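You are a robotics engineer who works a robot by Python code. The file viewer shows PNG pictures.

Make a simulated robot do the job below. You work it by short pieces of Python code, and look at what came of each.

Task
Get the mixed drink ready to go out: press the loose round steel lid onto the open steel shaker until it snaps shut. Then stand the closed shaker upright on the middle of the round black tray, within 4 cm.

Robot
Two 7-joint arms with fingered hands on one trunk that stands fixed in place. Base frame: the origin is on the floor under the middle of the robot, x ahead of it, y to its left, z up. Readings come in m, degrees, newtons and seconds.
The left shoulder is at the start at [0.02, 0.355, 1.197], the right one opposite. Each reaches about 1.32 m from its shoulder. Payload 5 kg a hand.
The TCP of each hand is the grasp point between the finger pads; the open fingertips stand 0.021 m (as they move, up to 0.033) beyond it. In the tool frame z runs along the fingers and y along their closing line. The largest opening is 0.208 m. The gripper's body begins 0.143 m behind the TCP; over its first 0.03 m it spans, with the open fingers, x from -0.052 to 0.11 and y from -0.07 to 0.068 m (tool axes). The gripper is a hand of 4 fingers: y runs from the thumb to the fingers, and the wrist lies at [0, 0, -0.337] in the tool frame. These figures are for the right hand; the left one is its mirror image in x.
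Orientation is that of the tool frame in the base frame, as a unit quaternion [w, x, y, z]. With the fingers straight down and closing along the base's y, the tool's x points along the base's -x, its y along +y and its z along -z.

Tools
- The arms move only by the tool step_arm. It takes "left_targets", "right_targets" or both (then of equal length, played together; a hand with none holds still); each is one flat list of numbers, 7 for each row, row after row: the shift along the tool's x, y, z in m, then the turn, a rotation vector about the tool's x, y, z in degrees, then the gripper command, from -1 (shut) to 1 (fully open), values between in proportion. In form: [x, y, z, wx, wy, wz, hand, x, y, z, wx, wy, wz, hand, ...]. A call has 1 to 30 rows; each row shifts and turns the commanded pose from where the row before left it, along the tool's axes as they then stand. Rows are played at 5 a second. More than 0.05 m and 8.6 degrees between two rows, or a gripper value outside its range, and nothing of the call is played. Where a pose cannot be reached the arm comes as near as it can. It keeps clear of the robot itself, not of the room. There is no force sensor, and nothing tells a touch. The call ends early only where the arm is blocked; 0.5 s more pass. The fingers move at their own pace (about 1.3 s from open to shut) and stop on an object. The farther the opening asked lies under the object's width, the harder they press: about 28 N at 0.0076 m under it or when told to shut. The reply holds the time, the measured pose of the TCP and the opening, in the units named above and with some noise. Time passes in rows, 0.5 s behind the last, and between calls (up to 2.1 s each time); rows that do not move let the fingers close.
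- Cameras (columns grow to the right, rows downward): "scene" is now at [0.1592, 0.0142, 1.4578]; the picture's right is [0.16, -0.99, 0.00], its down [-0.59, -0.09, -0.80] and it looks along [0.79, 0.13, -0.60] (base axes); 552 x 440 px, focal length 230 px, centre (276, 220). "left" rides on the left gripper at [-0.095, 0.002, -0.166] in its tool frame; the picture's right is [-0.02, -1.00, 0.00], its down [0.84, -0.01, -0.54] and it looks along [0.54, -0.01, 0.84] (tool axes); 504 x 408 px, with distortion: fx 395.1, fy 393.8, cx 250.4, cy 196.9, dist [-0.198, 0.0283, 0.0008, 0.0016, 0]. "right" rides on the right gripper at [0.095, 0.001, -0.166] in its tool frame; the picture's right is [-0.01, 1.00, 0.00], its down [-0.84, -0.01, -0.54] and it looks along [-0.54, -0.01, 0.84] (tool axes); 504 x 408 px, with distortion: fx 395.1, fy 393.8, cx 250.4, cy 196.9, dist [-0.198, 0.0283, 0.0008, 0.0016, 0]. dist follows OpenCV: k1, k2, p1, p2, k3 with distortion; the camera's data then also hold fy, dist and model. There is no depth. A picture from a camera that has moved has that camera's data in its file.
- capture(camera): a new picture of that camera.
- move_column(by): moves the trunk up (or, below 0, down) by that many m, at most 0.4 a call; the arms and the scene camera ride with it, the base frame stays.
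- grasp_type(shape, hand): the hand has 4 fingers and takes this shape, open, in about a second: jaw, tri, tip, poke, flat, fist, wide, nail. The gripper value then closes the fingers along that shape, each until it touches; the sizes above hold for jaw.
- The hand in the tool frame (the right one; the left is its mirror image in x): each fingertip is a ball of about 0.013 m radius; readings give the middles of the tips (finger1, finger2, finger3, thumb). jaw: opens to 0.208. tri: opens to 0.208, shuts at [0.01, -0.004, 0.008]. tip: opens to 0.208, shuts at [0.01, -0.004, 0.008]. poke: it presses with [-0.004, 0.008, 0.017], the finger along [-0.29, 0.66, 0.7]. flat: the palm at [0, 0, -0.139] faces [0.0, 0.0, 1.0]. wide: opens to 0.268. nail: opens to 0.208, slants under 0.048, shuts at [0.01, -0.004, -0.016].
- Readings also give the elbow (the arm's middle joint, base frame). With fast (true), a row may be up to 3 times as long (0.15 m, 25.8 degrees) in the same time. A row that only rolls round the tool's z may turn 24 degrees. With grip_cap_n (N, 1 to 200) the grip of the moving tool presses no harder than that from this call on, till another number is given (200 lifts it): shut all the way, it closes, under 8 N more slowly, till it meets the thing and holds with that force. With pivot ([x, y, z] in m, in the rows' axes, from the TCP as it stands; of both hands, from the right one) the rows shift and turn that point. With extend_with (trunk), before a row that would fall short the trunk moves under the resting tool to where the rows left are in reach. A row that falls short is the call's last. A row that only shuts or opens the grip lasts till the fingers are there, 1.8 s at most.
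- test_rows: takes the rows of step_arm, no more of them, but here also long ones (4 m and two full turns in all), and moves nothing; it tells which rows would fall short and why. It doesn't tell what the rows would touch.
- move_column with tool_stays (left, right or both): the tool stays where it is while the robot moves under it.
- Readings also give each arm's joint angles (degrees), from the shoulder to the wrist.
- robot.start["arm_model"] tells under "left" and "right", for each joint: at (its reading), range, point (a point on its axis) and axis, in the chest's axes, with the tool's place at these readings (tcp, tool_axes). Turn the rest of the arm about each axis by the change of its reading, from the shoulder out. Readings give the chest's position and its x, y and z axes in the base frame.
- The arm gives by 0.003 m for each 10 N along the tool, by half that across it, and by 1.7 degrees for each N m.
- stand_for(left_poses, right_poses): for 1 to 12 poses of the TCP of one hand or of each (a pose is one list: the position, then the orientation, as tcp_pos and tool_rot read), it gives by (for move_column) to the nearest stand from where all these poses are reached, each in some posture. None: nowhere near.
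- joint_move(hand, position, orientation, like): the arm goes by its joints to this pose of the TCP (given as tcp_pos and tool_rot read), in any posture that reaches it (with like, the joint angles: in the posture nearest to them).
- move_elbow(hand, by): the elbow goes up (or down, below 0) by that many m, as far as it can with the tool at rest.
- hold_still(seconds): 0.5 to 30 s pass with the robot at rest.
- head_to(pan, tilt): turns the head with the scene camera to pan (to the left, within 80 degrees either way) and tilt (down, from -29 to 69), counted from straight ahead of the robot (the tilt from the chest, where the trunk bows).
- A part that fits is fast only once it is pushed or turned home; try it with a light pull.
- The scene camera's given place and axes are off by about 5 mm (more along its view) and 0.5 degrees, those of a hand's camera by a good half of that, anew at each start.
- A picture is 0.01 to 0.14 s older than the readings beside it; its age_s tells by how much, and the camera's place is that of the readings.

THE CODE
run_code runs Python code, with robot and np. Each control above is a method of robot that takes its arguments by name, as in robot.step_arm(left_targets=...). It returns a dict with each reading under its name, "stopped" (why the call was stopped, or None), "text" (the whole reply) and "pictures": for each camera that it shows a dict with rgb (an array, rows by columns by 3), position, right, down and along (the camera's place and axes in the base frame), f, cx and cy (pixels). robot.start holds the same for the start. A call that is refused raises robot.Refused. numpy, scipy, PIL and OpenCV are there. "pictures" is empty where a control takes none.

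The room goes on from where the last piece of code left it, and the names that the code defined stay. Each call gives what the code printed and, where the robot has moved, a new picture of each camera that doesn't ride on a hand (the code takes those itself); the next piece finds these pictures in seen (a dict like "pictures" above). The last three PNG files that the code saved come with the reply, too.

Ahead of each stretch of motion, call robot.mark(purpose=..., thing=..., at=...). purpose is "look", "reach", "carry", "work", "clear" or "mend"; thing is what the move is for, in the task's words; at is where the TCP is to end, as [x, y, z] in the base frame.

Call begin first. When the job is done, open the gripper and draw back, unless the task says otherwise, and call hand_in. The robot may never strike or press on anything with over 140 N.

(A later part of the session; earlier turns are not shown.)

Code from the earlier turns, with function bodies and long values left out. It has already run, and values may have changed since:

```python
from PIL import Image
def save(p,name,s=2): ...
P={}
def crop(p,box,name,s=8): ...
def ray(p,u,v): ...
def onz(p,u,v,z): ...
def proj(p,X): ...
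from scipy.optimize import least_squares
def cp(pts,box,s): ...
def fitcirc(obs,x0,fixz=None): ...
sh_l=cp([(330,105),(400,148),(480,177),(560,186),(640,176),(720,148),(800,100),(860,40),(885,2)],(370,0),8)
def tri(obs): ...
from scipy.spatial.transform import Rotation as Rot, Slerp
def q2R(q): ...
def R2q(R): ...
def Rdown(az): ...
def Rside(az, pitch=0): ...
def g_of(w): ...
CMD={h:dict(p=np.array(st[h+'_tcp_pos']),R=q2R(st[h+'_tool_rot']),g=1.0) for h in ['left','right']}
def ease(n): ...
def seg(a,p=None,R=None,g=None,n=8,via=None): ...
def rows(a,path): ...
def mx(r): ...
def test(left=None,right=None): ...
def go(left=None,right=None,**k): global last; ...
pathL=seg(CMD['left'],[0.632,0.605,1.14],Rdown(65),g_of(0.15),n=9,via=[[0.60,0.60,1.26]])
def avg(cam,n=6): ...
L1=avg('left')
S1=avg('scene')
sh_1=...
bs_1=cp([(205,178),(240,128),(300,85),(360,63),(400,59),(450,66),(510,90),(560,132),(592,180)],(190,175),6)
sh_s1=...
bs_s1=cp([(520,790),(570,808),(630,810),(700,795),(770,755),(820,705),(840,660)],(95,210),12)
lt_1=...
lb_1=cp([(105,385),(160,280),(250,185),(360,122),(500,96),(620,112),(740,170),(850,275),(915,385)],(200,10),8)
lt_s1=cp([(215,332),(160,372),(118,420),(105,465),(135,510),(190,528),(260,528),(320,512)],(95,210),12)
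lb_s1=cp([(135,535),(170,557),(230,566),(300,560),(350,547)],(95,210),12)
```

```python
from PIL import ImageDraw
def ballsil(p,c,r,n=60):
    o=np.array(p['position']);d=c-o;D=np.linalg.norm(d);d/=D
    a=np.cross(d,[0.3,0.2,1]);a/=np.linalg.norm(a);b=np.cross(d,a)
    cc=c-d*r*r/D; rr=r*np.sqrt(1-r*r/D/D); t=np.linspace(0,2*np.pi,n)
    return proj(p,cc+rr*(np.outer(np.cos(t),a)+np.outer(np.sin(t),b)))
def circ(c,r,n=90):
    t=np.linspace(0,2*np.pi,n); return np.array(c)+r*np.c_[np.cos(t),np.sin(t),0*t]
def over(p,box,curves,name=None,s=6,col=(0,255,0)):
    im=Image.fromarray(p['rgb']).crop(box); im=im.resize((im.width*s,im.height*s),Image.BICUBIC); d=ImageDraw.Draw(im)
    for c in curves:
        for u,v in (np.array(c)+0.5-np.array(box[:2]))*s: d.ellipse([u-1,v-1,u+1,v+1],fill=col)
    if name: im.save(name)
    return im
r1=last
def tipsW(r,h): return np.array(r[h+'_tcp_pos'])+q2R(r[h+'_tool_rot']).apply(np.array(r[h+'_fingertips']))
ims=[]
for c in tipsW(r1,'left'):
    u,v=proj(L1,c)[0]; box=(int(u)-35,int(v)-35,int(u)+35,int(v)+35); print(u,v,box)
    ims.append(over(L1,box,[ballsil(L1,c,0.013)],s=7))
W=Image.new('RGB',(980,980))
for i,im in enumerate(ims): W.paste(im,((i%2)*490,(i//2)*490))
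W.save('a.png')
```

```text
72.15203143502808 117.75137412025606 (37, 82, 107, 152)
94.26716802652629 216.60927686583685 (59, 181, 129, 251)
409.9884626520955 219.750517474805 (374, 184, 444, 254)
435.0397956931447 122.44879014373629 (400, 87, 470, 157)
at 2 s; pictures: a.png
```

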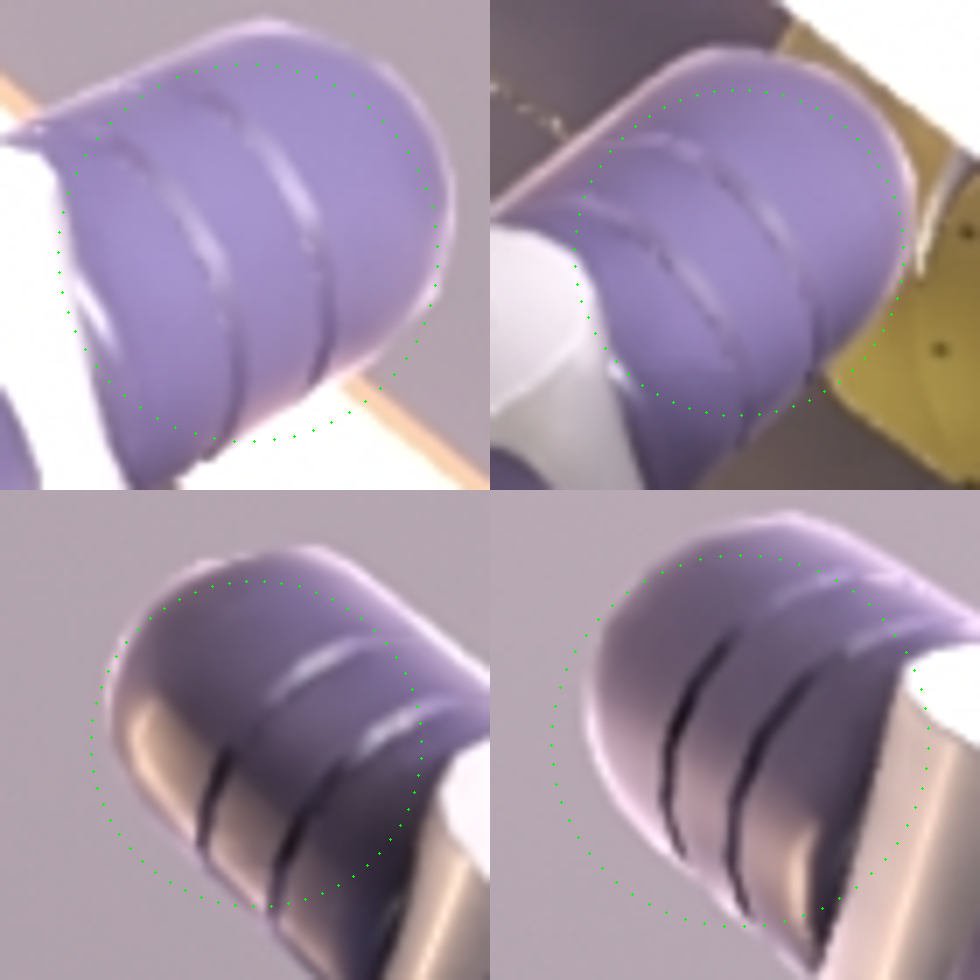

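```python
pathL=seg(CMD['left'],[0.637,0.595,0.992],None,g_of(0.115),n=6)
r2=go(left=pathL)
L2=robot.capture(camera='left')['pictures']['left']; save(L2,'L2.png')
print({k:v for k,v in L2.items() if k!='rgb'}); print(last['left_fingertips'])
crop(L2,(150,20,360,230),'a.png',5)
```

```text
left pos [0.6384, 0.5954, 0.9934] err [0.0014 0.0004 0.0014] [ 0.1   0.06 -0.07] open 0.1128 joints [-27.6, 132.8, 15.4, 101.9, -54.7, 67.1, -4.3] elbow [0.2172, 0.7234, 1.4948]
t 4.0 stopped None chest [-0.0005, 0.0006, 1.1975]
{'position': array([0.6763, 0.6811, 1.1579]), 'right': array([ 0.9109, -0.4126, -0.0024]), 'down': array([-0.3471, -0.7694,  0.5363]), 'along': array([-0.2232, -0.4878, -0.8441]), 'f': 395.1, 'cx': 250.4, 'cy': 196.9, 'fy': 393.8, 'dist': array([-0.198 ,  0.0283,  0.0008,  0.0016,  0.    ]), 'model': 'radial', 'age_s': 0.031}
[[-0.0285, 0.0684, 0.0091], [0.0286, 0.0675, 0.0092], [0.0289, -0.0681, 0.0084], [-0.0291, -0.0699, 0.0079]]
at 4 s; pictures: scene, L2.png, a.png
```

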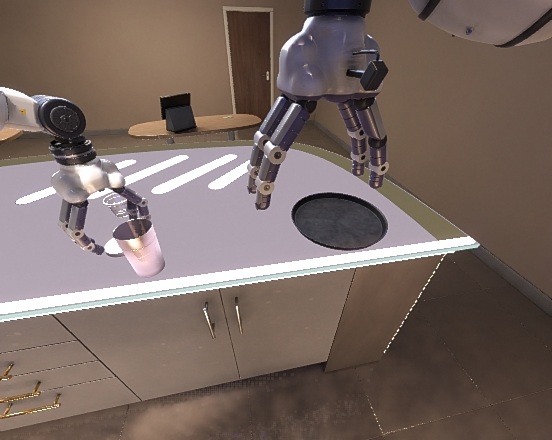

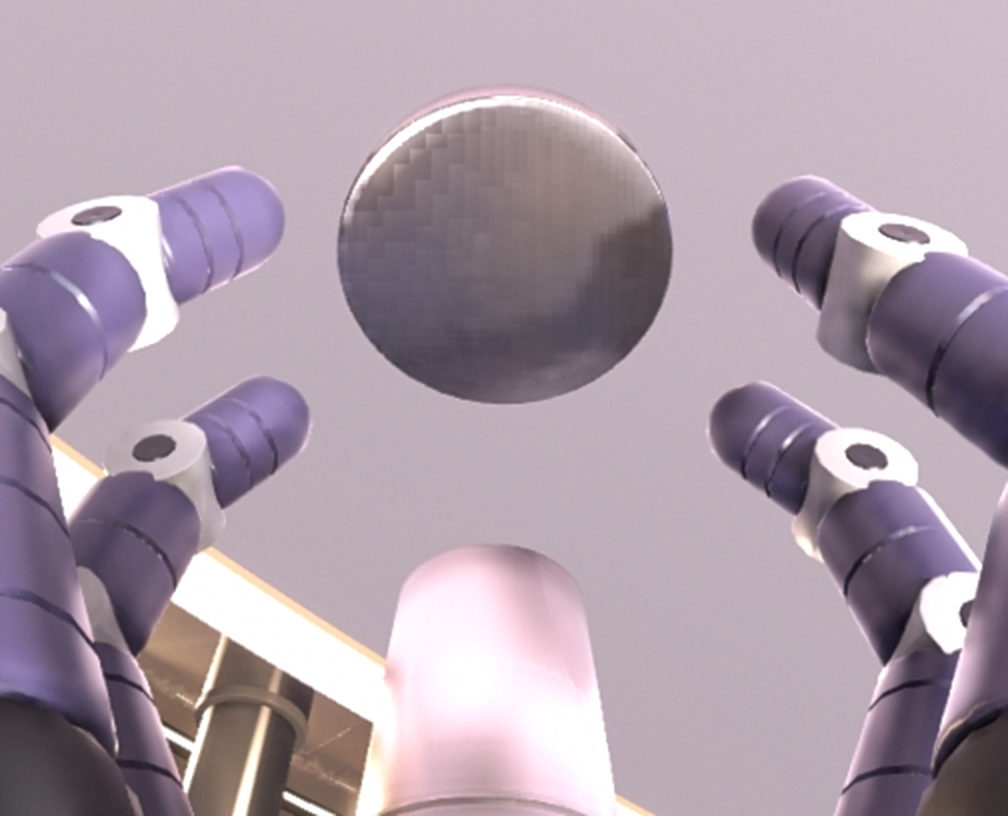

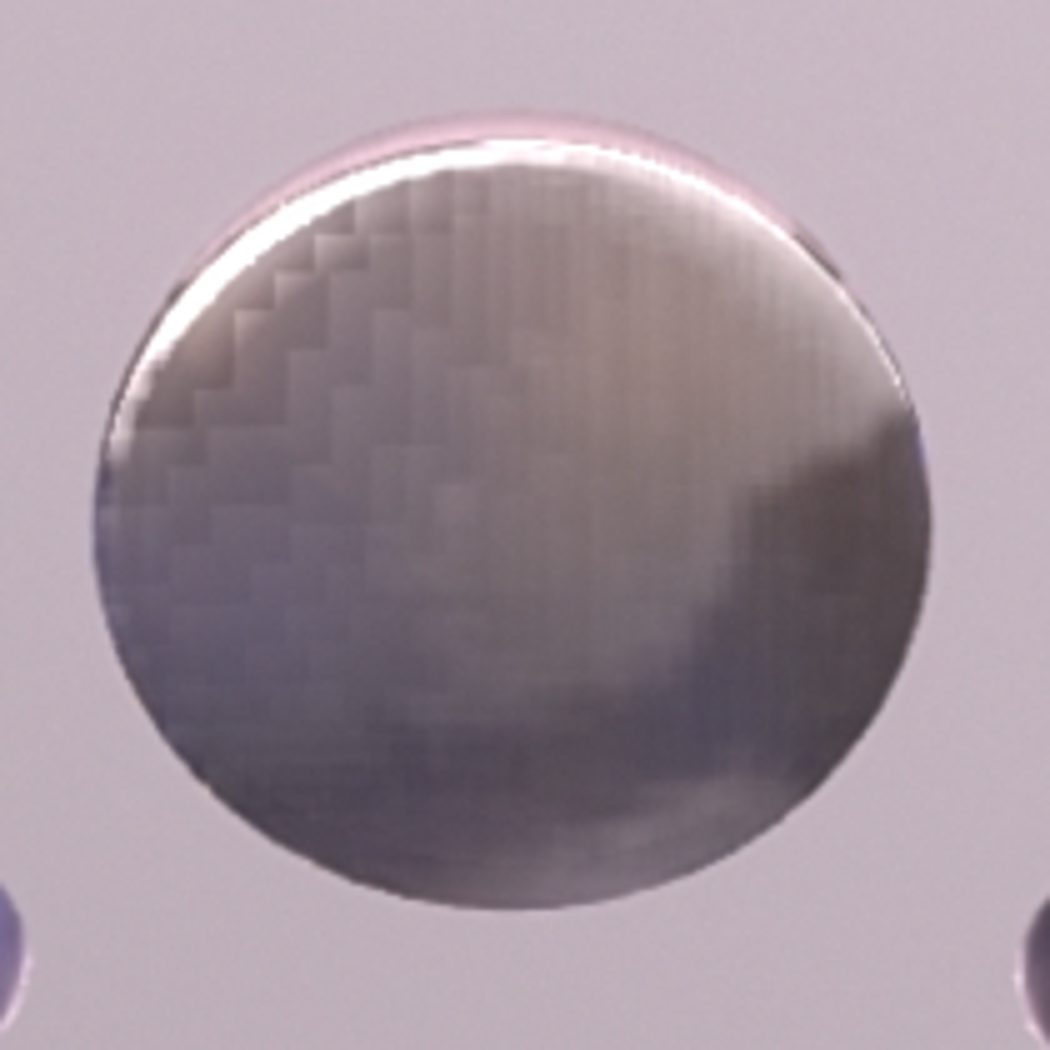

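```python
from scipy.ndimage import map_coordinates, gaussian_filter1d
def refine(p,pts,cen,w=2.5):
    img=p['rgb'].astype(float); out=[]
    for q in pts:
        n=q-cen; n/=np.linalg.norm(n); t=np.array([-n[1],n[0]]); s=np.linspace(-w,w,51)
        prof=np.mean([[map_coordinates(img[...,c],[q[1]+s*n[1]+k*t[1],q[0]+s*n[0]+k*t[0]],order=3,mode='nearest') for c in range(3)] for k in (-1,0,1)],0)
        g=np.linalg.norm(np.gradient(prof,axis=1),axis=0); out.append(q+n*s[np.argmax(g)])
    return np.array(out)
lt_2=cp([(94,530),(104,610),(145,700),(210,787),(300,855),(400,896),(510,911),(620,897),(730,853),(820,782),(890,690),(922,600),(932,520)],(150,20),5)
lb_2=cp([(180,288),(250,208),(330,155),(420,120),(520,107),(620,120),(720,163),(800,225),(840,272)],(150,20),5)
ltop_2=cp([(130,385),(200,278),(290,200),(400,155),(520,138),(640,157),(750,208),(840,290),(900,385)],(150,20),5)
bs_2=cp([(400,595),(415,572),(445,552),(487,544),(530,551),(562,570),(580,595)],(0,0),2)
lt_2r=refine(L2,lt_2,np.array([252.,124]),1.5); lt_1r=refine(L1,lt_1,np.array([263.,75]),1.5)
print((lt_2r-lt_2).round(1).T,(lt_1r-lt_1).round(1).T)
print('top',fitcirc([(L1,lt_1),(L2,lt_2)],[.638,.598,.94,.05]),fitcirc([(L1,lt_1r),(L2,lt_2r)],[.638,.598,.94,.05]))
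print('bot',fitcirc([(L1,lb_1),(L2,lb_2)],[.638,.598,.93,.05]))
print('base',fitcirc([(L1,bs_1),(L2,bs_2)],[.566,.45,.93,.04]))
for z in [.92,.925,.93,.935,.94,.945,.95]:
    print(z,'t',[fitcirc([o],[.63,.6,z,.05],z)[0][[0,1,3]].round(4) for o in [(L1,lt_1r),(L2,np.r_[lt_2r,ltop_2])]],'b',[fitcirc([o],[.63,.6,z,.05],z)[0][[0,1,3]].round(4) for o in [(L1,lb_1),(L2,lb_2)]])
S2=seen['scene'] if 'scene' in seen else None
```

```text
[[ 0.  -0.1 -0.9 -0.3 -0.1 -0.   0.   0.   0.2  0.5  0.1  0.2 -0.2]
 [ 0.   0.   0.4  0.3  0.1  0.1 -0.2  0.2  0.3  0.4  0.   0.   0. ]] [[ 0.1 -0.4 -0.4  0.1  0.2  0.   0.   0.   0.3  0.  -0.1 -0.1]
 [-0.   0.1  0.2 -0.1 -0.4 -0.2  0.2  0.   0.4  0.  -0.   0. ]]
top (array([0.63943165, 0.59965694, 0.94550342, 0.04878363]), np.float64(0.0004445837050689563)) (array([0.6394962 , 0.59989675, 0.94621784, 0.04873933]), np.float64(0.0004008132848690712))
bot (array([0.63900712, 0.59880381, 0.931609  , 0.04968519]), np.float64(0.0006440044398702998))
base (array([0.56963775, 0.45864036, 0.93583476, 0.03751711]), np.float64(0.0003276440377468726))
0.92 t [array([0.6369, 0.5936, 0.0526]), array([0.6351, 0.589 , 0.0543])] b [array([0.6376, 0.596 , 0.0516]), array([0.6389, 0.5966, 0.0497])]
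0.925 t [array([0.6374, 0.5949, 0.0519]), array([0.636 , 0.5909, 0.0532])] b [array([0.638 , 0.5973, 0.051 ]), array([0.6396, 0.5984, 0.0486])]
0.93 t [array([0.6378, 0.5962, 0.0512]), array([0.6368, 0.5928, 0.052 ])] b [array([0.6385, 0.5986, 0.0503]), array([0.6404, 0.6002, 0.0476])]
0.935 t [array([0.6382, 0.5975, 0.0505]), array([0.6377, 0.5948, 0.0509])] b [array([0.6389, 0.5999, 0.0496]), array([0.6412, 0.6019, 0.0465])]
0.94 t [array([0.6387, 0.5988, 0.0498]), array([0.6386, 0.5967, 0.0498])] b [array([0.6393, 0.6012, 0.0489]), array([0.642 , 0.6037, 0.0455])]
0.945 t [array([0.6391, 0.6001, 0.0491]), array([0.6394, 0.5986, 0.0486])] b [array([0.6398, 0.6024, 0.0483]), array([0.6428, 0.6055, 0.0444])]
0.95 t [array([0.6396, 0.6015, 0.0484]), array([0.6403, 0.6006, 0.0475])] b [array([0.6402, 0.6037, 0.0476]), array([0.6436, 0.6073, 0.0434])]
at 4 s; pictures: none, as the robot has not moved
```

```python
pathL=seg(CMD['left'],[0.637,0.596,0.950],None,g_of(0.108),n=5)
r3=go(left=pathL)
L3=robot.capture(camera='left')['pictures']['left']; save(L3,'L3.png')
print({k:v for k,v in L3.items() if k!='rgb'}); print(last['left_fingertips']); print(tipsW(last,'left').round(4))
```

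```text
left pos [0.6375, 0.5965, 0.9532] err [0.0005 0.0005 0.0032] [-0.06  0.1  -0.  ] open 0.108 joints [-30.2, 132.3, 14.6, 102.8, -56.4, 63.6, -3.6] elbow [0.227, 0.7265, 1.4833]
t 5.5 stopped None chest [-0.0007, -0.0008, 1.1983]
{'position': array([0.6762, 0.6837, 1.1194]), 'right': array([ 9.120e-01, -4.103e-01, -1.000e-04]), 'down': array([-0.3454, -0.768 ,  0.5394]), 'along': array([-0.2214, -0.4918, -0.842 ]), 'f': 395.1, 'cx': 250.4, 'cy': 196.9, 'fy': 393.8, 'dist': array([-0.198 ,  0.0283,  0.0008,  0.0016,  0.    ]), 'model': 'radial', 'age_s': 0.028}
[[-0.0288, 0.0673, 0.0078], [0.029, 0.0672, 0.0078], [0.0289, -0.0657, 0.0082], [-0.0294, -0.0668, 0.0094]]
[[0.5887 0.651  0.9454]
 [0.5643 0.5986 0.9455]
 [0.6848 0.5425 0.945 ]
 [0.7105 0.5949 0.9437]]
at 6 s; pictures: scene, L3.png
```

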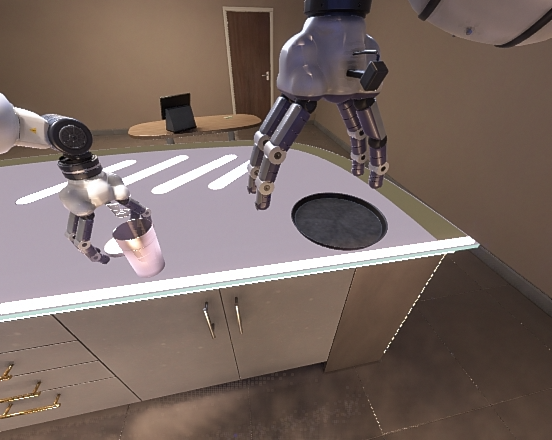

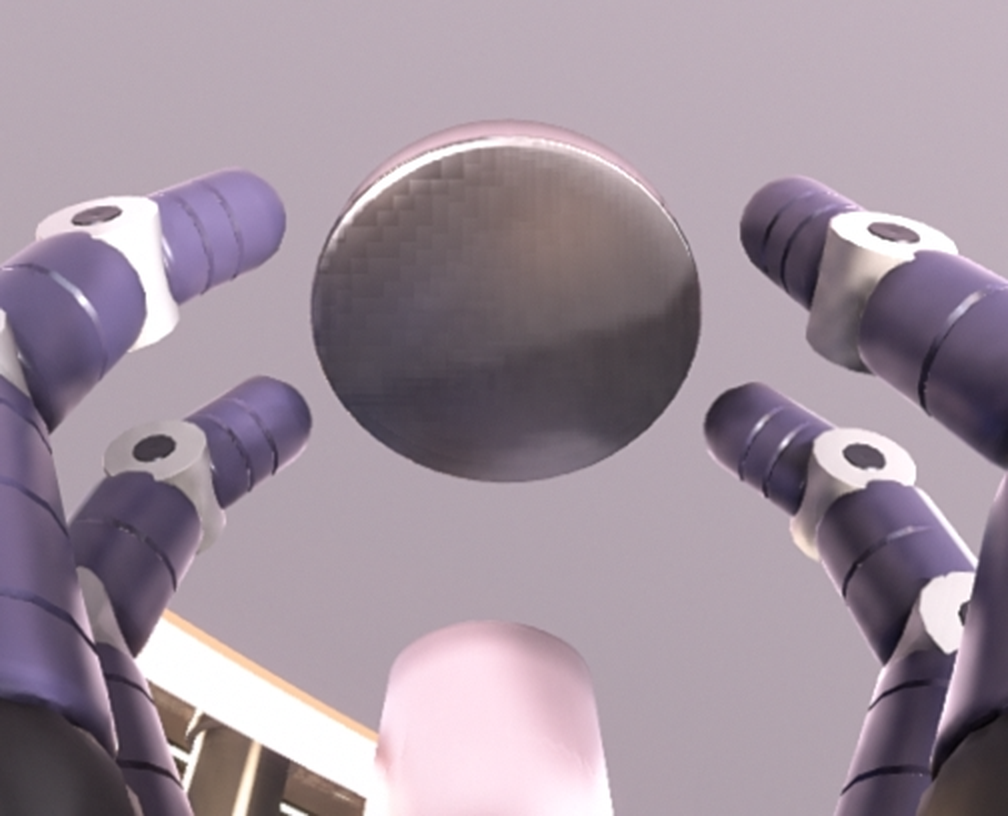

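```python
def autoedge(p,c,r,a0,a1,n=25,w=3):
    t=np.radians(np.linspace(a0,a1,n)); X=np.array(c)+r*np.c_[np.cos(t),np.sin(t),0*t]
    return refine(p,proj(p,X),proj(p,c)[0],w)
lt_3=autoedge(L3,[.639,.598,.945],.049,245-85,245+85,w=4)
for z in [.94,.943,.946,.949]:
    print(z,fitcirc([(L3,lt_3)],[.63,.6,z,.05],z))
print(fitcirc([(L1,lt_1r),(L2,lt_2r),(L3,lt_3)],[.638,.598,.94,.05]))
lb_3=cp([(355,192),(400,150),(450,128),(510,119),(570,127),(625,155),(660,192)],(0,0),2)
print(fitcirc([(L3,lb_3)],[.63,.6,.932,.05],.932))
over(L3,(140,45,365,255),[lt_3,lb_3,proj(L3,circ([.639,.598,.932],.0495))],'a.png',s=5)
```

```text
0.94 (array([0.63826014, 0.59663307, 0.93996165, 0.05036295]), np.float64(8.546556236045319e-05))
0.943 (array([0.63889459, 0.59808904, 2.21219471, 0.04952076]), np.float64(8.40363723544235e-05))
0.946 (array([0.63952904, 0.59954501, 0.94348795, 0.04867857]), np.float64(8.260718236304628e-05))
0.949 (array([0.64016348, 0.60100097, 0.96689535, 0.04783638]), np.float64(8.117799235460814e-05))
(array([0.63954634, 0.59981385, 0.94625013, 0.04869303]), np.float64(0.0002977399296389999))
(array([0.64011955, 0.59981342, 0.93199881, 0.04864574]), np.float64(0.00017472843899103853))
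at 6 s; pictures: a.png
```

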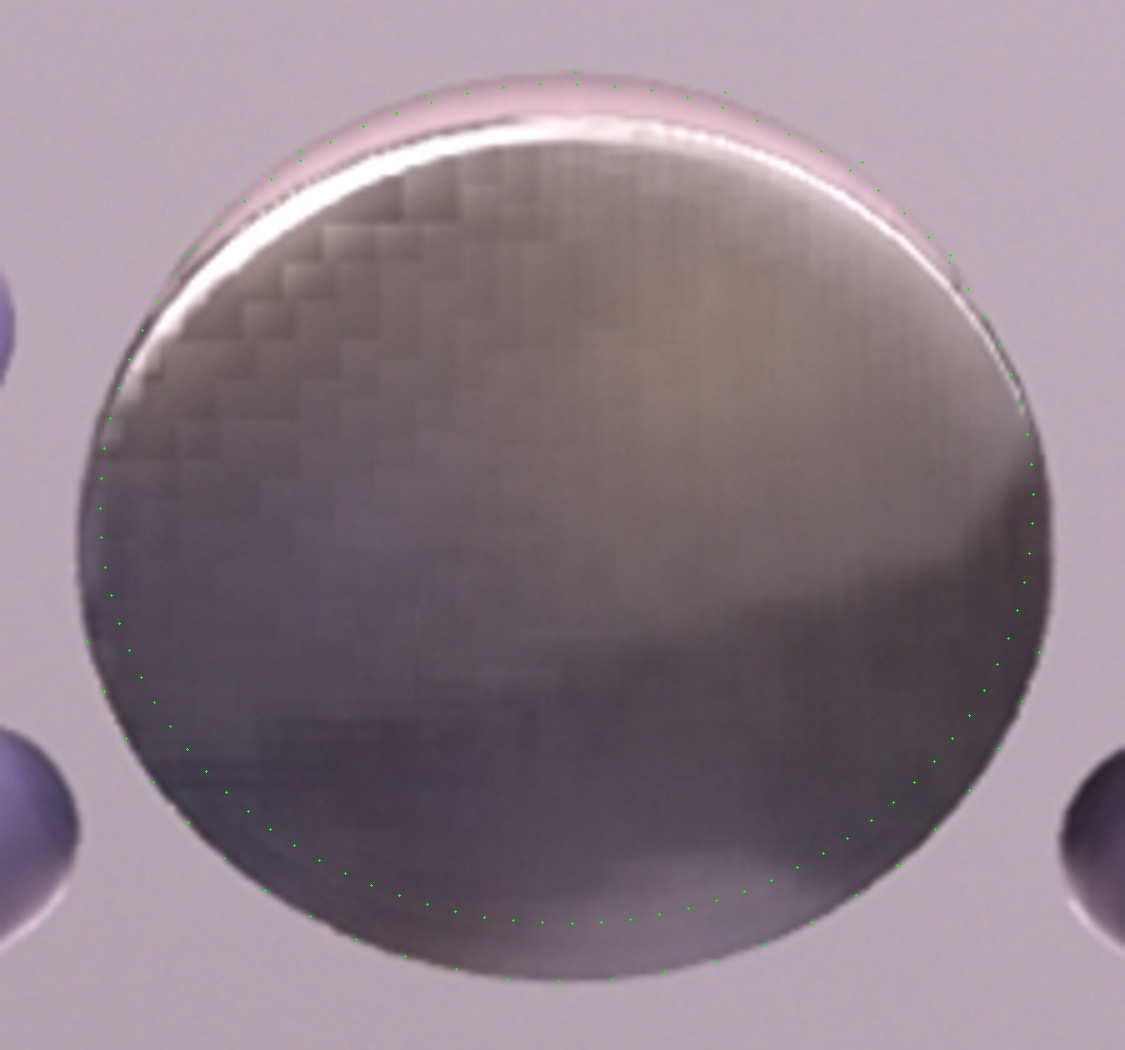

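```python
pathL=seg(CMD['left'],[0.6372,0.5965,0.9512],None,g_of(0.066),n=5)
pathL+= [dict(pathL[-1])]
r4=go(left=pathL)
L4=robot.capture(camera='left')['pictures']['left']; save(L4,'L4.png')
print(last['left_fingertips']); print(tipsW(last,'left').round(4))
```

```text
left pos [0.6381, 0.5963, 0.9541] err [ 0.0009 -0.0002  0.0029] [ 0.06 -0.1  -0.07] open 0.0777 joints [-30.2, 132.3, 14.5, 102.9, -56.5, 63.4, -3.4] elbow [0.227, 0.7265, 1.4833]
t 8.3 stopped None chest [-0.0006, -0.0006, 1.1982]
[[-0.0288, 0.051, 0.007], [0.029, 0.0513, 0.0071], [0.0293, -0.0501, 0.0067], [-0.0299, -0.05, 0.0076]]
[[0.6041 0.644  0.9471]
 [0.5794 0.5918 0.9469]
 [0.6711 0.5485 0.9474]
 [0.6961 0.6022 0.9466]]
at 8 s; pictures: scene, L4.png
```

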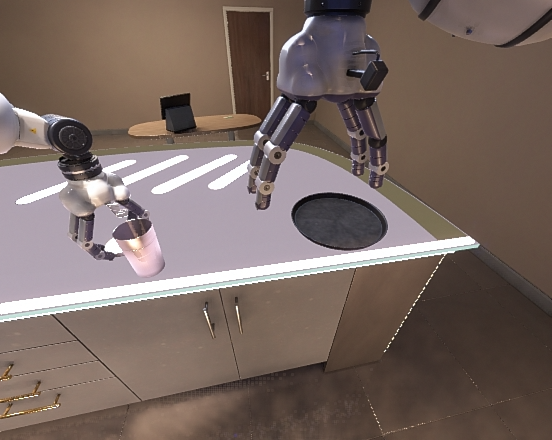

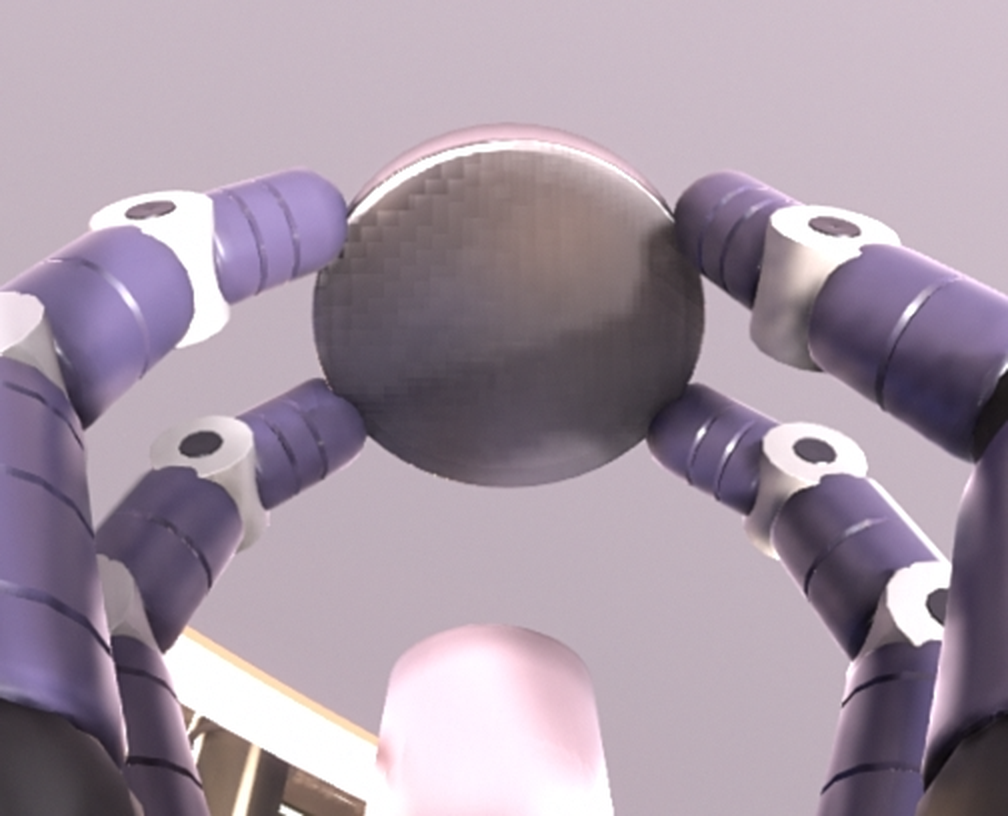

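```python
robot.mark(purpose='carry',thing='loose round steel lid onto the shaker',at=[0.567,0.454,1.10])
pathL=seg(CMD['left'],[0.6372,0.5965,0.985],None,None,n=4)
r5=go(left=pathL)
L5=robot.capture(camera='left')['pictures']['left']; save(L5,'L5.png')
print(last['left_fingertips'])
def toolcam(p,r,h):
    R=q2R(r[h+'_tool_rot']).inv(); q=dict(p)
    q['position']=R.apply(np.array(p['position'])-np.array(r[h+'_tcp_pos']))
    for k in ['right','down','along']: q[k]=R.apply(np.array(p[k]))
    return q
for L,r in [(L3,r3),(L4,r4),(L5,r5)]:
    print({k:np.round(v,4) for k,v in toolcam(L,r,'left').items() if k in ['position','right','down','along']})
def lidfit(L,r,rad=0.0487):
    c=np.array(r['left_tcp_pos'])+[0.002,0.003,-0.008]
    pts=np.r_[autoedge(L,c,rad,245-35,245+35,n=12,w=4),autoedge(L,c,rad,245-105,245-80,n=5,w=4),autoedge(L,c,rad,245+80,245+105,n=5,w=4)]
    f=lambda q:[np.hypot(*(onz(L,u,v,q[2])[:2]-q[:2]))-rad for u,v in pts]
    s=least_squares(f,c,loss='soft_l1',f_scale=0.0003); return s.x,(s.x-r['left_tcp_pos']).round(4),np.std(s.fun)
print(lidfit(L4,r4),lidfit(L5,r5))
```

```text
left pos [0.638, 0.5971, 0.9857] err [0.0008 0.0006 0.0007] [ 0.03 -0.25 -0.07] open 0.0776 joints [-27.8, 132.5, 15.0, 102.2, -55.1, 66.2, -4.2] elbow [0.2157, 0.7245, 1.4907]
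t 9.5 stopped None chest [-0.0006, -0.0005, 1.1982]
[[-0.0288, 0.051, 0.007], [0.029, 0.0513, 0.0071], [0.0293, -0.0501, 0.0067], [-0.0299, -0.05, 0.0076]]
{'position': array([-0.0951,  0.002 , -0.1664]), 'right': array([-0.0137, -1.    , -0.001 ]), 'down': array([ 0.8429, -0.011 , -0.538 ]), 'along': array([ 0.5379, -0.0081,  0.8429])}
{'position': array([-0.0965,  0.0012, -0.1645]), 'right': array([-0.0141, -0.9999,  0.0017]), 'down': array([ 0.8421, -0.0129, -0.5392]), 'along': array([ 0.5392, -0.0062,  0.8422])}
{'position': array([-0.0944,  0.0006, -0.1647]), 'right': array([-0.0121, -1.    ,  0.0027]), 'down': array([ 0.8423, -0.0116, -0.539 ]), 'along': array([ 0.5389, -0.0044,  0.8424])}
(array([0.64111843, 0.59932515, 0.94626811]), array([ 0.003 ,  0.003 , -0.0078]), np.float64(8.530804808735256e-05)) (array([0.64043021, 0.59807969, 0.97790973]), array([ 0.0024,  0.001 , -0.0078]), np.float64(9.476243860223686e-05))
at 10 s; pictures: scene, L5.png
```

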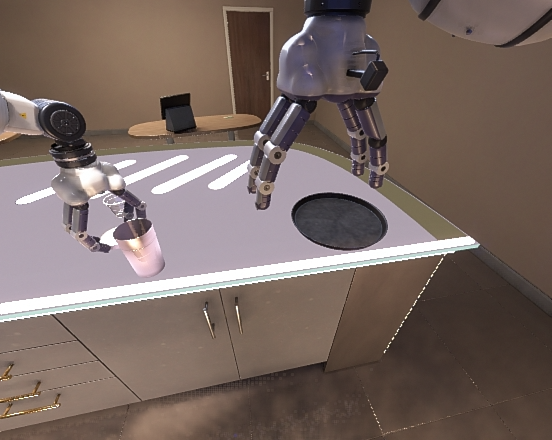

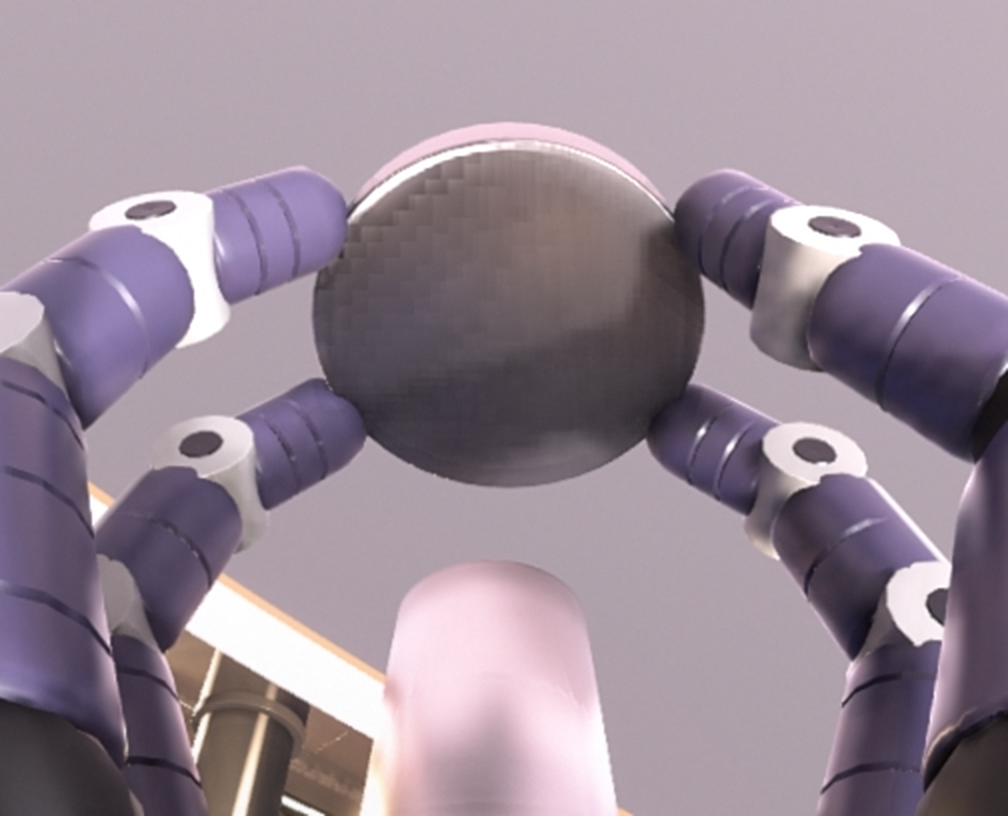

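```python
def Rtilt(az,t):
    a=np.radians(az); ax=np.array([np.sin(a),-np.cos(a),0]); return Rot.from_rotvec(ax*np.radians(t))*Rdown(az)
print(Rtilt(75,15).as_matrix().round(3))
n=11
pathL=seg(CMD['left'],[0.602,0.532,1.135],None,None,n=n,via=[[0.637,0.596,1.13]])
pathR=seg(CMD['right'],[0.535,0.19,1.16],Rtilt(80,20),g_of(0.15),n=n)
for q in pathL: print(q['p'].round(3), 'gap h',(np.hypot(*(q['p'][:2]-[.566,.455]))-0.094).round(3),'v',(q['p'][2]-1.103).round(3))
test(left=pathL,right=pathR)
print(robot.stand_for(right_poses=[[0.566,0.455,1.045]+R2q(Rtilt(70,14)),[0.566,0.455,1.15]+R2q(Rtilt(70,14)),[0.885,-0.104,1.06]+R2q(Rtilt(30,14))])['text'])
```

```text
[[-0.25  -0.966  0.067]
 [-0.933  0.259  0.25 ]
 [-0.259  0.    -0.966]]
[0.637 0.596 1.001] gap h 0.064 v -0.102
[0.637 0.595 1.021] gap h 0.063 v -0.082
[0.635 0.593 1.044] gap h 0.06 v -0.059
[0.633 0.589 1.066] gap h 0.056 v -0.037
[0.63  0.584 1.086] gap h 0.05 v -0.017
[0.626 0.576 1.103] gap h 0.041 v 0.0
[0.621 0.568 1.116] gap h 0.031 v 0.013
[0.616 0.558 1.125] gap h 0.02 v 0.022
[0.611 0.548 1.131] gap h 0.009 v 0.028
[0.606 0.539 1.134] gap h -0.001 v 0.031
[0.602 0.532 1.135] gap h -0.009 v 0.032
{'left_targets': (11, np.float64(0.0225), np.float64(0.0)), 'right_targets': (11, np.float64(0.0243), np.float64(6.33))}
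every row is in reach
left fingertips at the last pose, as now bent (base frame): [[0.568, 0.581, 1.128], [0.544, 0.528, 1.128], [0.635, 0.486, 1.128], [0.66, 0.539, 1.128]]
right fingertips at the last pose, as now bent (base frame): [[0.417, 0.187, 1.14], [0.427, 0.24, 1.16], [0.655, 0.2, 1.16], [0.647, 0.146, 1.141]]
by: None
at 10 s; pictures: scene
```

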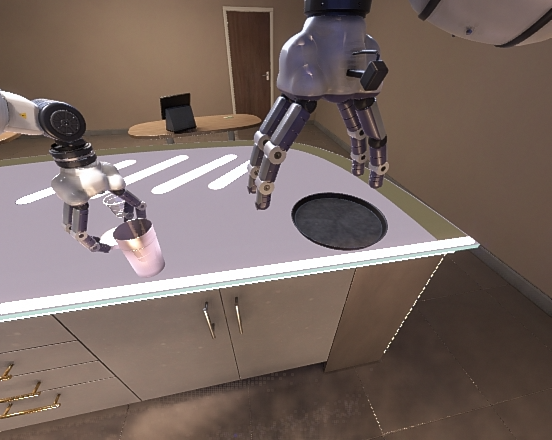

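```python
def sf(h,p,R):
    return robot.stand_for(**{h+'_poses':[list(map(float,p))+[float(x) for x in R2q(R)]]})['text']
for az,t in [(70,14),(70,25),(56,30),(70,45),(60,60),(90,30)]:
    print('R shaker',az,t,sf('right',[0.566,0.455,1.045],Rtilt(az,t)))
for az,t in [(60,0),(60,15),(80,10),(40,10)]:
    print('R side',az,t,sf('right',[0.566,0.455,1.02],Rside(az,t)))
print('R tray',sf('right',[0.885,-0.104,1.06],Rtilt(30,14)))
```

```text
R shaker 70 14 by: None
R shaker 70 25 by: None
R shaker 56 30 by: None
R shaker 70 45 by: 0.0
R shaker 60 60 by: 0.0
R shaker 90 30 by: None
R side 60 0 by: 0.0
R side 60 15 by: 0.0
R side 80 10 by: 0.0
R side 40 10 by: 0.0
R tray by: 0.0
at 10 s; pictures: scene
```

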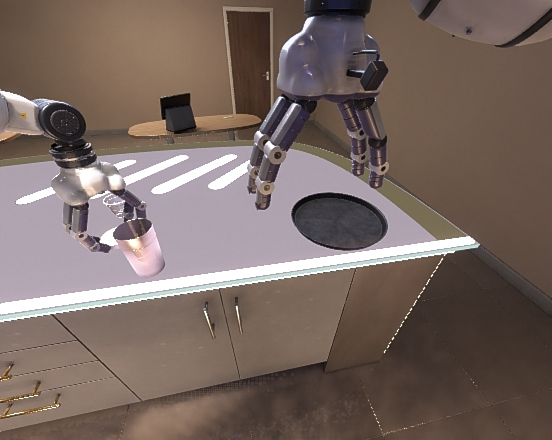

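```python
print('L tray',sf('left',[0.885,-0.104,1.10],Rtilt(-25,14)),sf('left',[0.885,-0.104,1.10],Rtilt(0,14)),sf('left',[0.885,-0.104,1.10],Rtilt(-25,10)))
pathL=seg(CMD['left'],[0.605,0.538,1.135],None,None,n=8,via=[[0.637,0.596,1.13]])
r6=go(left=pathL)
L6=robot.capture(camera='left')['pictures']['left']; save(L6,'L6.png')
print(lidfit(L6,r6))
over(L6,(130,190,380,408),[proj(L6,circ([.569,.4575,1.081],.0447))],'a.png',s=4)
```

```text
L tray by: 0.0 by: None by: None
left pos [0.6055, 0.5379, 1.1357] err [ 0.0005 -0.0001  0.0007] [ 0.34 -0.32 -0.07] open 0.0776 joints [-18.5, 134.4, 22.4, 102.6, -49.8, 79.6, 0.0] elbow [0.1707, 0.7075, 1.5342]
t 11.6 stopped None chest [-0.0, -0.001, 1.1967]
(array([0.60730056, 0.54100885, 1.12885349]), array([ 0.0018,  0.0031, -0.0068]), np.float64(0.0008045961380004266))
at 12 s; pictures: scene, L6.png, a.png
```

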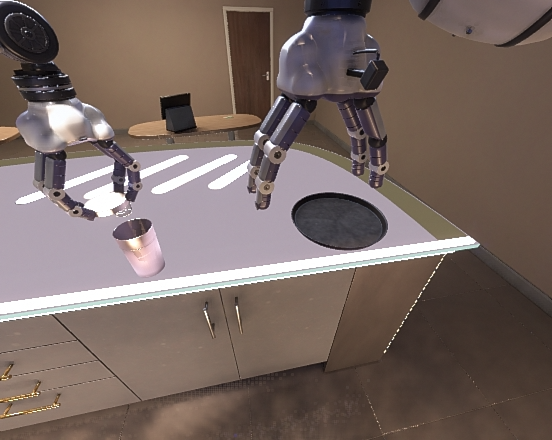

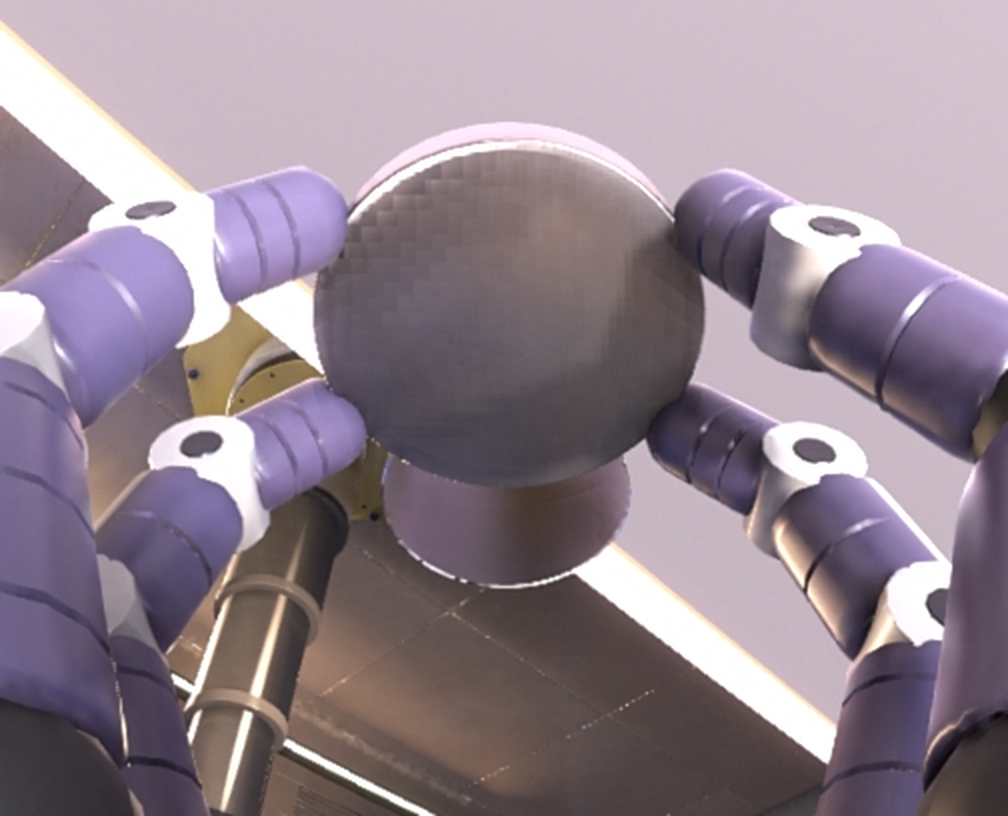

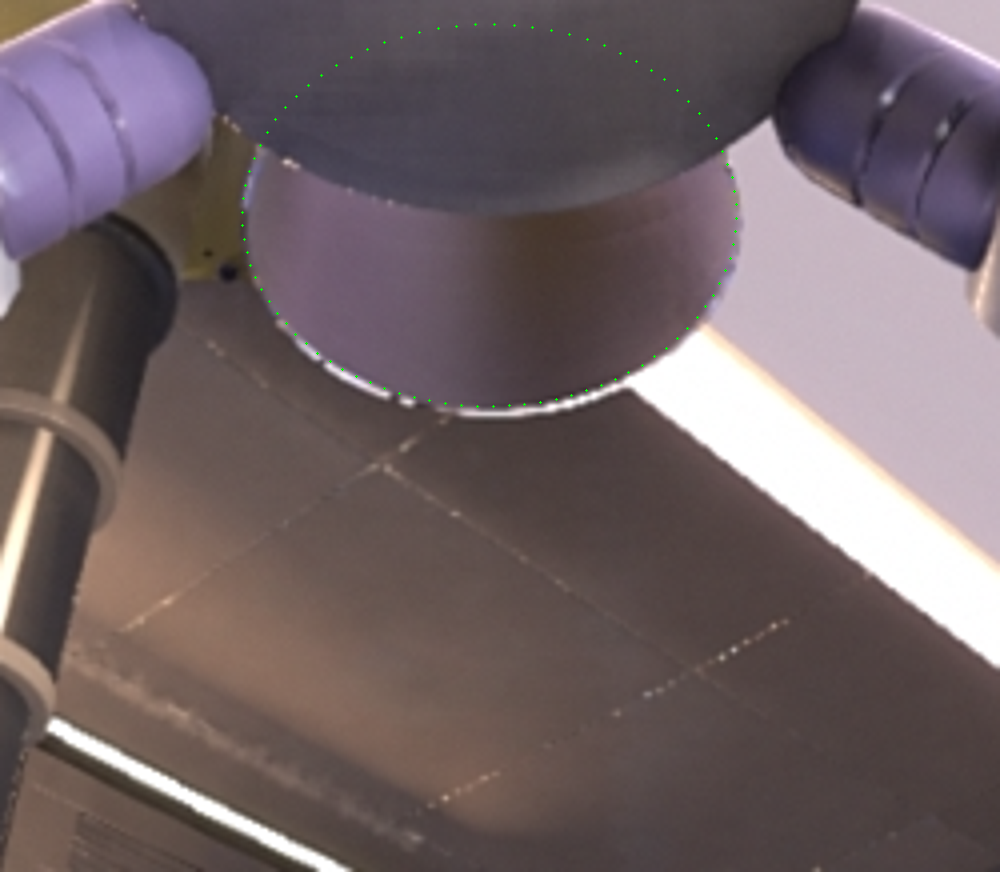

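```python
sh_6=cp([(260,147),(246,190),(244,220),(252,270),(283,323),(315,353),(360,383),(407,402),(470,413),(520,413),(570,404),(615,388),(700,325),(728,283),(741,230),(738,185),(727,150)],(130,190),4)
views=[(P['left'],robot.start),(L1,r1),(L2,r2),(L3,r3),(L4,r4),(L5,r5),(L6,r6)]
tc=[toolcam(L,r,'left') for L,r in views]
mount={k:np.mean([t[k] for t in tc],0) for k in ['position','right','down','along']}
print({k:v.round(4) for k,v in mount.items()})
def camfrom(L,p,R):
    q=dict(L); q['position']=np.array(p)+R.apply(mount['position'])
    for k in ['right','down','along']: q[k]=R.apply(mount[k])
    return q
def smooth(L,r):
    q=camfrom(L,r['left_tcp_pos'],q2R(r['left_tool_rot']))
    for k in ['position','right','down','along']: q[k]=(q[k]+np.array(L[k]))/2
    return q
for name,(A0,A1,A6) in {'raw':(P['left'],L1,L6),'smooth':(smooth(P['left'],robot.start),smooth(L1,r1),smooth(L6,r6)),'cmd':(smooth(P['left'],robot.start),camfrom(L1,[.6325,.6055,1.1400],Rdown(65)),camfrom(L6,[.6055,.5383,1.1355],Rdown(65)))}.items():
    print(name,fitcirc([(A1,sh_1),(A6,sh_6)],[.57,.457,1.08,.045]),fitcirc([(A0,sh_l),(A1,sh_1),(A6,sh_6)],[.57,.457,1.08,.045]))
    for z in [1.078,1.081,1.084]:
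        print('  ',z,[fitcirc([o],[.56,.45,z,.045],z)[0][[0,1,3]].round(4) for o in [(A0,sh_l),(A1,sh_1),(A6,sh_6)]])
# lid in the tool frame
for L in [L4,L5]:
    q=camfrom(L,[0,0,1.],Rdown(65)); print(lidfit(q,{'left_tcp_pos':np.array([0,0,1.])}))
```

```text
{'position': array([-0.095 ,  0.0021, -0.1651]), 'right': array([-1.380e-02, -9.999e-01,  2.000e-04]), 'down': array([ 0.8424, -0.0118, -0.5388]), 'along': array([ 0.5387, -0.0073,  0.8425])}
raw (array([0.56746071, 0.45312248, 1.07737614, 0.04566937]), np.float64(0.00043613800133971537)) (array([0.56644267, 0.45046274, 1.07477505, 0.04613103]), np.float64(0.0005548650210534258))
   1.078 [array([0.566 , 0.4503, 0.0451]), array([0.5675, 0.4539, 0.0453]), array([0.5681, 0.4537, 0.0459])]
   1.081 [array([0.5653, 0.4515, 0.0448]), array([0.5689, 0.4571, 0.0447]), array([0.5691, 0.456 , 0.0453])]
   1.084 [array([0.5646, 0.4527, 0.0444]), array([0.5702, 0.4603, 0.0441]), array([0.5701, 0.4583, 0.0447])]
smooth (array([0.56823097, 0.45455452, 1.07911186, 0.04529488]), np.float64(0.0004756411639593387)) (array([0.56687352, 0.45111777, 1.07571967, 0.04589618]), np.float64(0.0006227116110813208))
   1.078 [array([0.5667, 0.4506, 0.0451]), array([0.5673, 0.4536, 0.0454]), array([0.5684, 0.4537, 0.0458])]
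   1.081 [array([0.566 , 0.4518, 0.0447]), array([0.5687, 0.4568, 0.0448]), array([0.5694, 0.456 , 0.0452])]
   1.084 [array([0.5653, 0.453 , 0.0443]), array([0.57  , 0.46  , 0.0442]), array([0.5704, 0.4583, 0.0445])]
cmd (array([0.5725738 , 0.46232398, 1.09009799, 0.0433649 ]), np.float64(0.0004070636766334999)) (array([0.56771048, 0.45125685, 1.07876646, 0.04539438]), np.float64(0.0011178273378685208))
   1.078 [array([0.5667, 0.4506, 0.0451]), array([0.5674, 0.4492, 0.0458]), array([0.5681, 0.4531, 0.0458])]
   1.081 [array([0.566 , 0.4518, 0.0447]), array([0.5688, 0.4525, 0.0452]), array([0.5691, 0.4554, 0.0452])]
   1.084 [array([0.5653, 0.453 , 0.0443]), array([0.5702, 0.4557, 0.0446]), array([0.5702, 0.4577, 0.0446])]
(array([0.00179813, 0.00188815, 0.99264351]), array([ 0.0018,  0.0019, -0.0074]), np.float64(9.410386320689e-05))
(array([0.00178248, 0.00191123, 0.9926258 ]), array([ 0.0018,  0.0019, -0.0074]), np.float64(0.00010650830871415394))
at 12 s; pictures: none, as the robot has not moved
```

```python
pathL=seg(CMD['left'],[0.5665,0.4528,1.127],None,None,n=5,via=[[0.572,0.465,1.137]])
r7=go(left=pathL)
L7=robot.capture(camera='left')['pictures']['left']; save(L7,'L7.png')
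S7=robot.capture(camera='scene')['pictures']['scene']
A7=smooth(L7,r7)
over(A7,(160,10,350,130),[proj(A7,circ([.569,.455,1.080],.0452)),proj(A7,circ([.569,.455,.934],.0385))],'a.png',s=6)
crop(S7,(90,185,180,285),'b.png',10)
```

```text
left pos [0.5667, 0.4536, 1.1281] err [0.0002 0.0008 0.0011] [ 0.06 -0.1  -0.07] open 0.0776 joints [-18.8, 135.3, 28.6, 111.1, -49.3, 78.0, 10.7] elbow [0.1746, 0.7018, 1.5383]
t 13.1 stopped None chest [0.0011, -0.0003, 1.1966]
at 13 s; pictures: scene, L7.png, a.png, b.png
```

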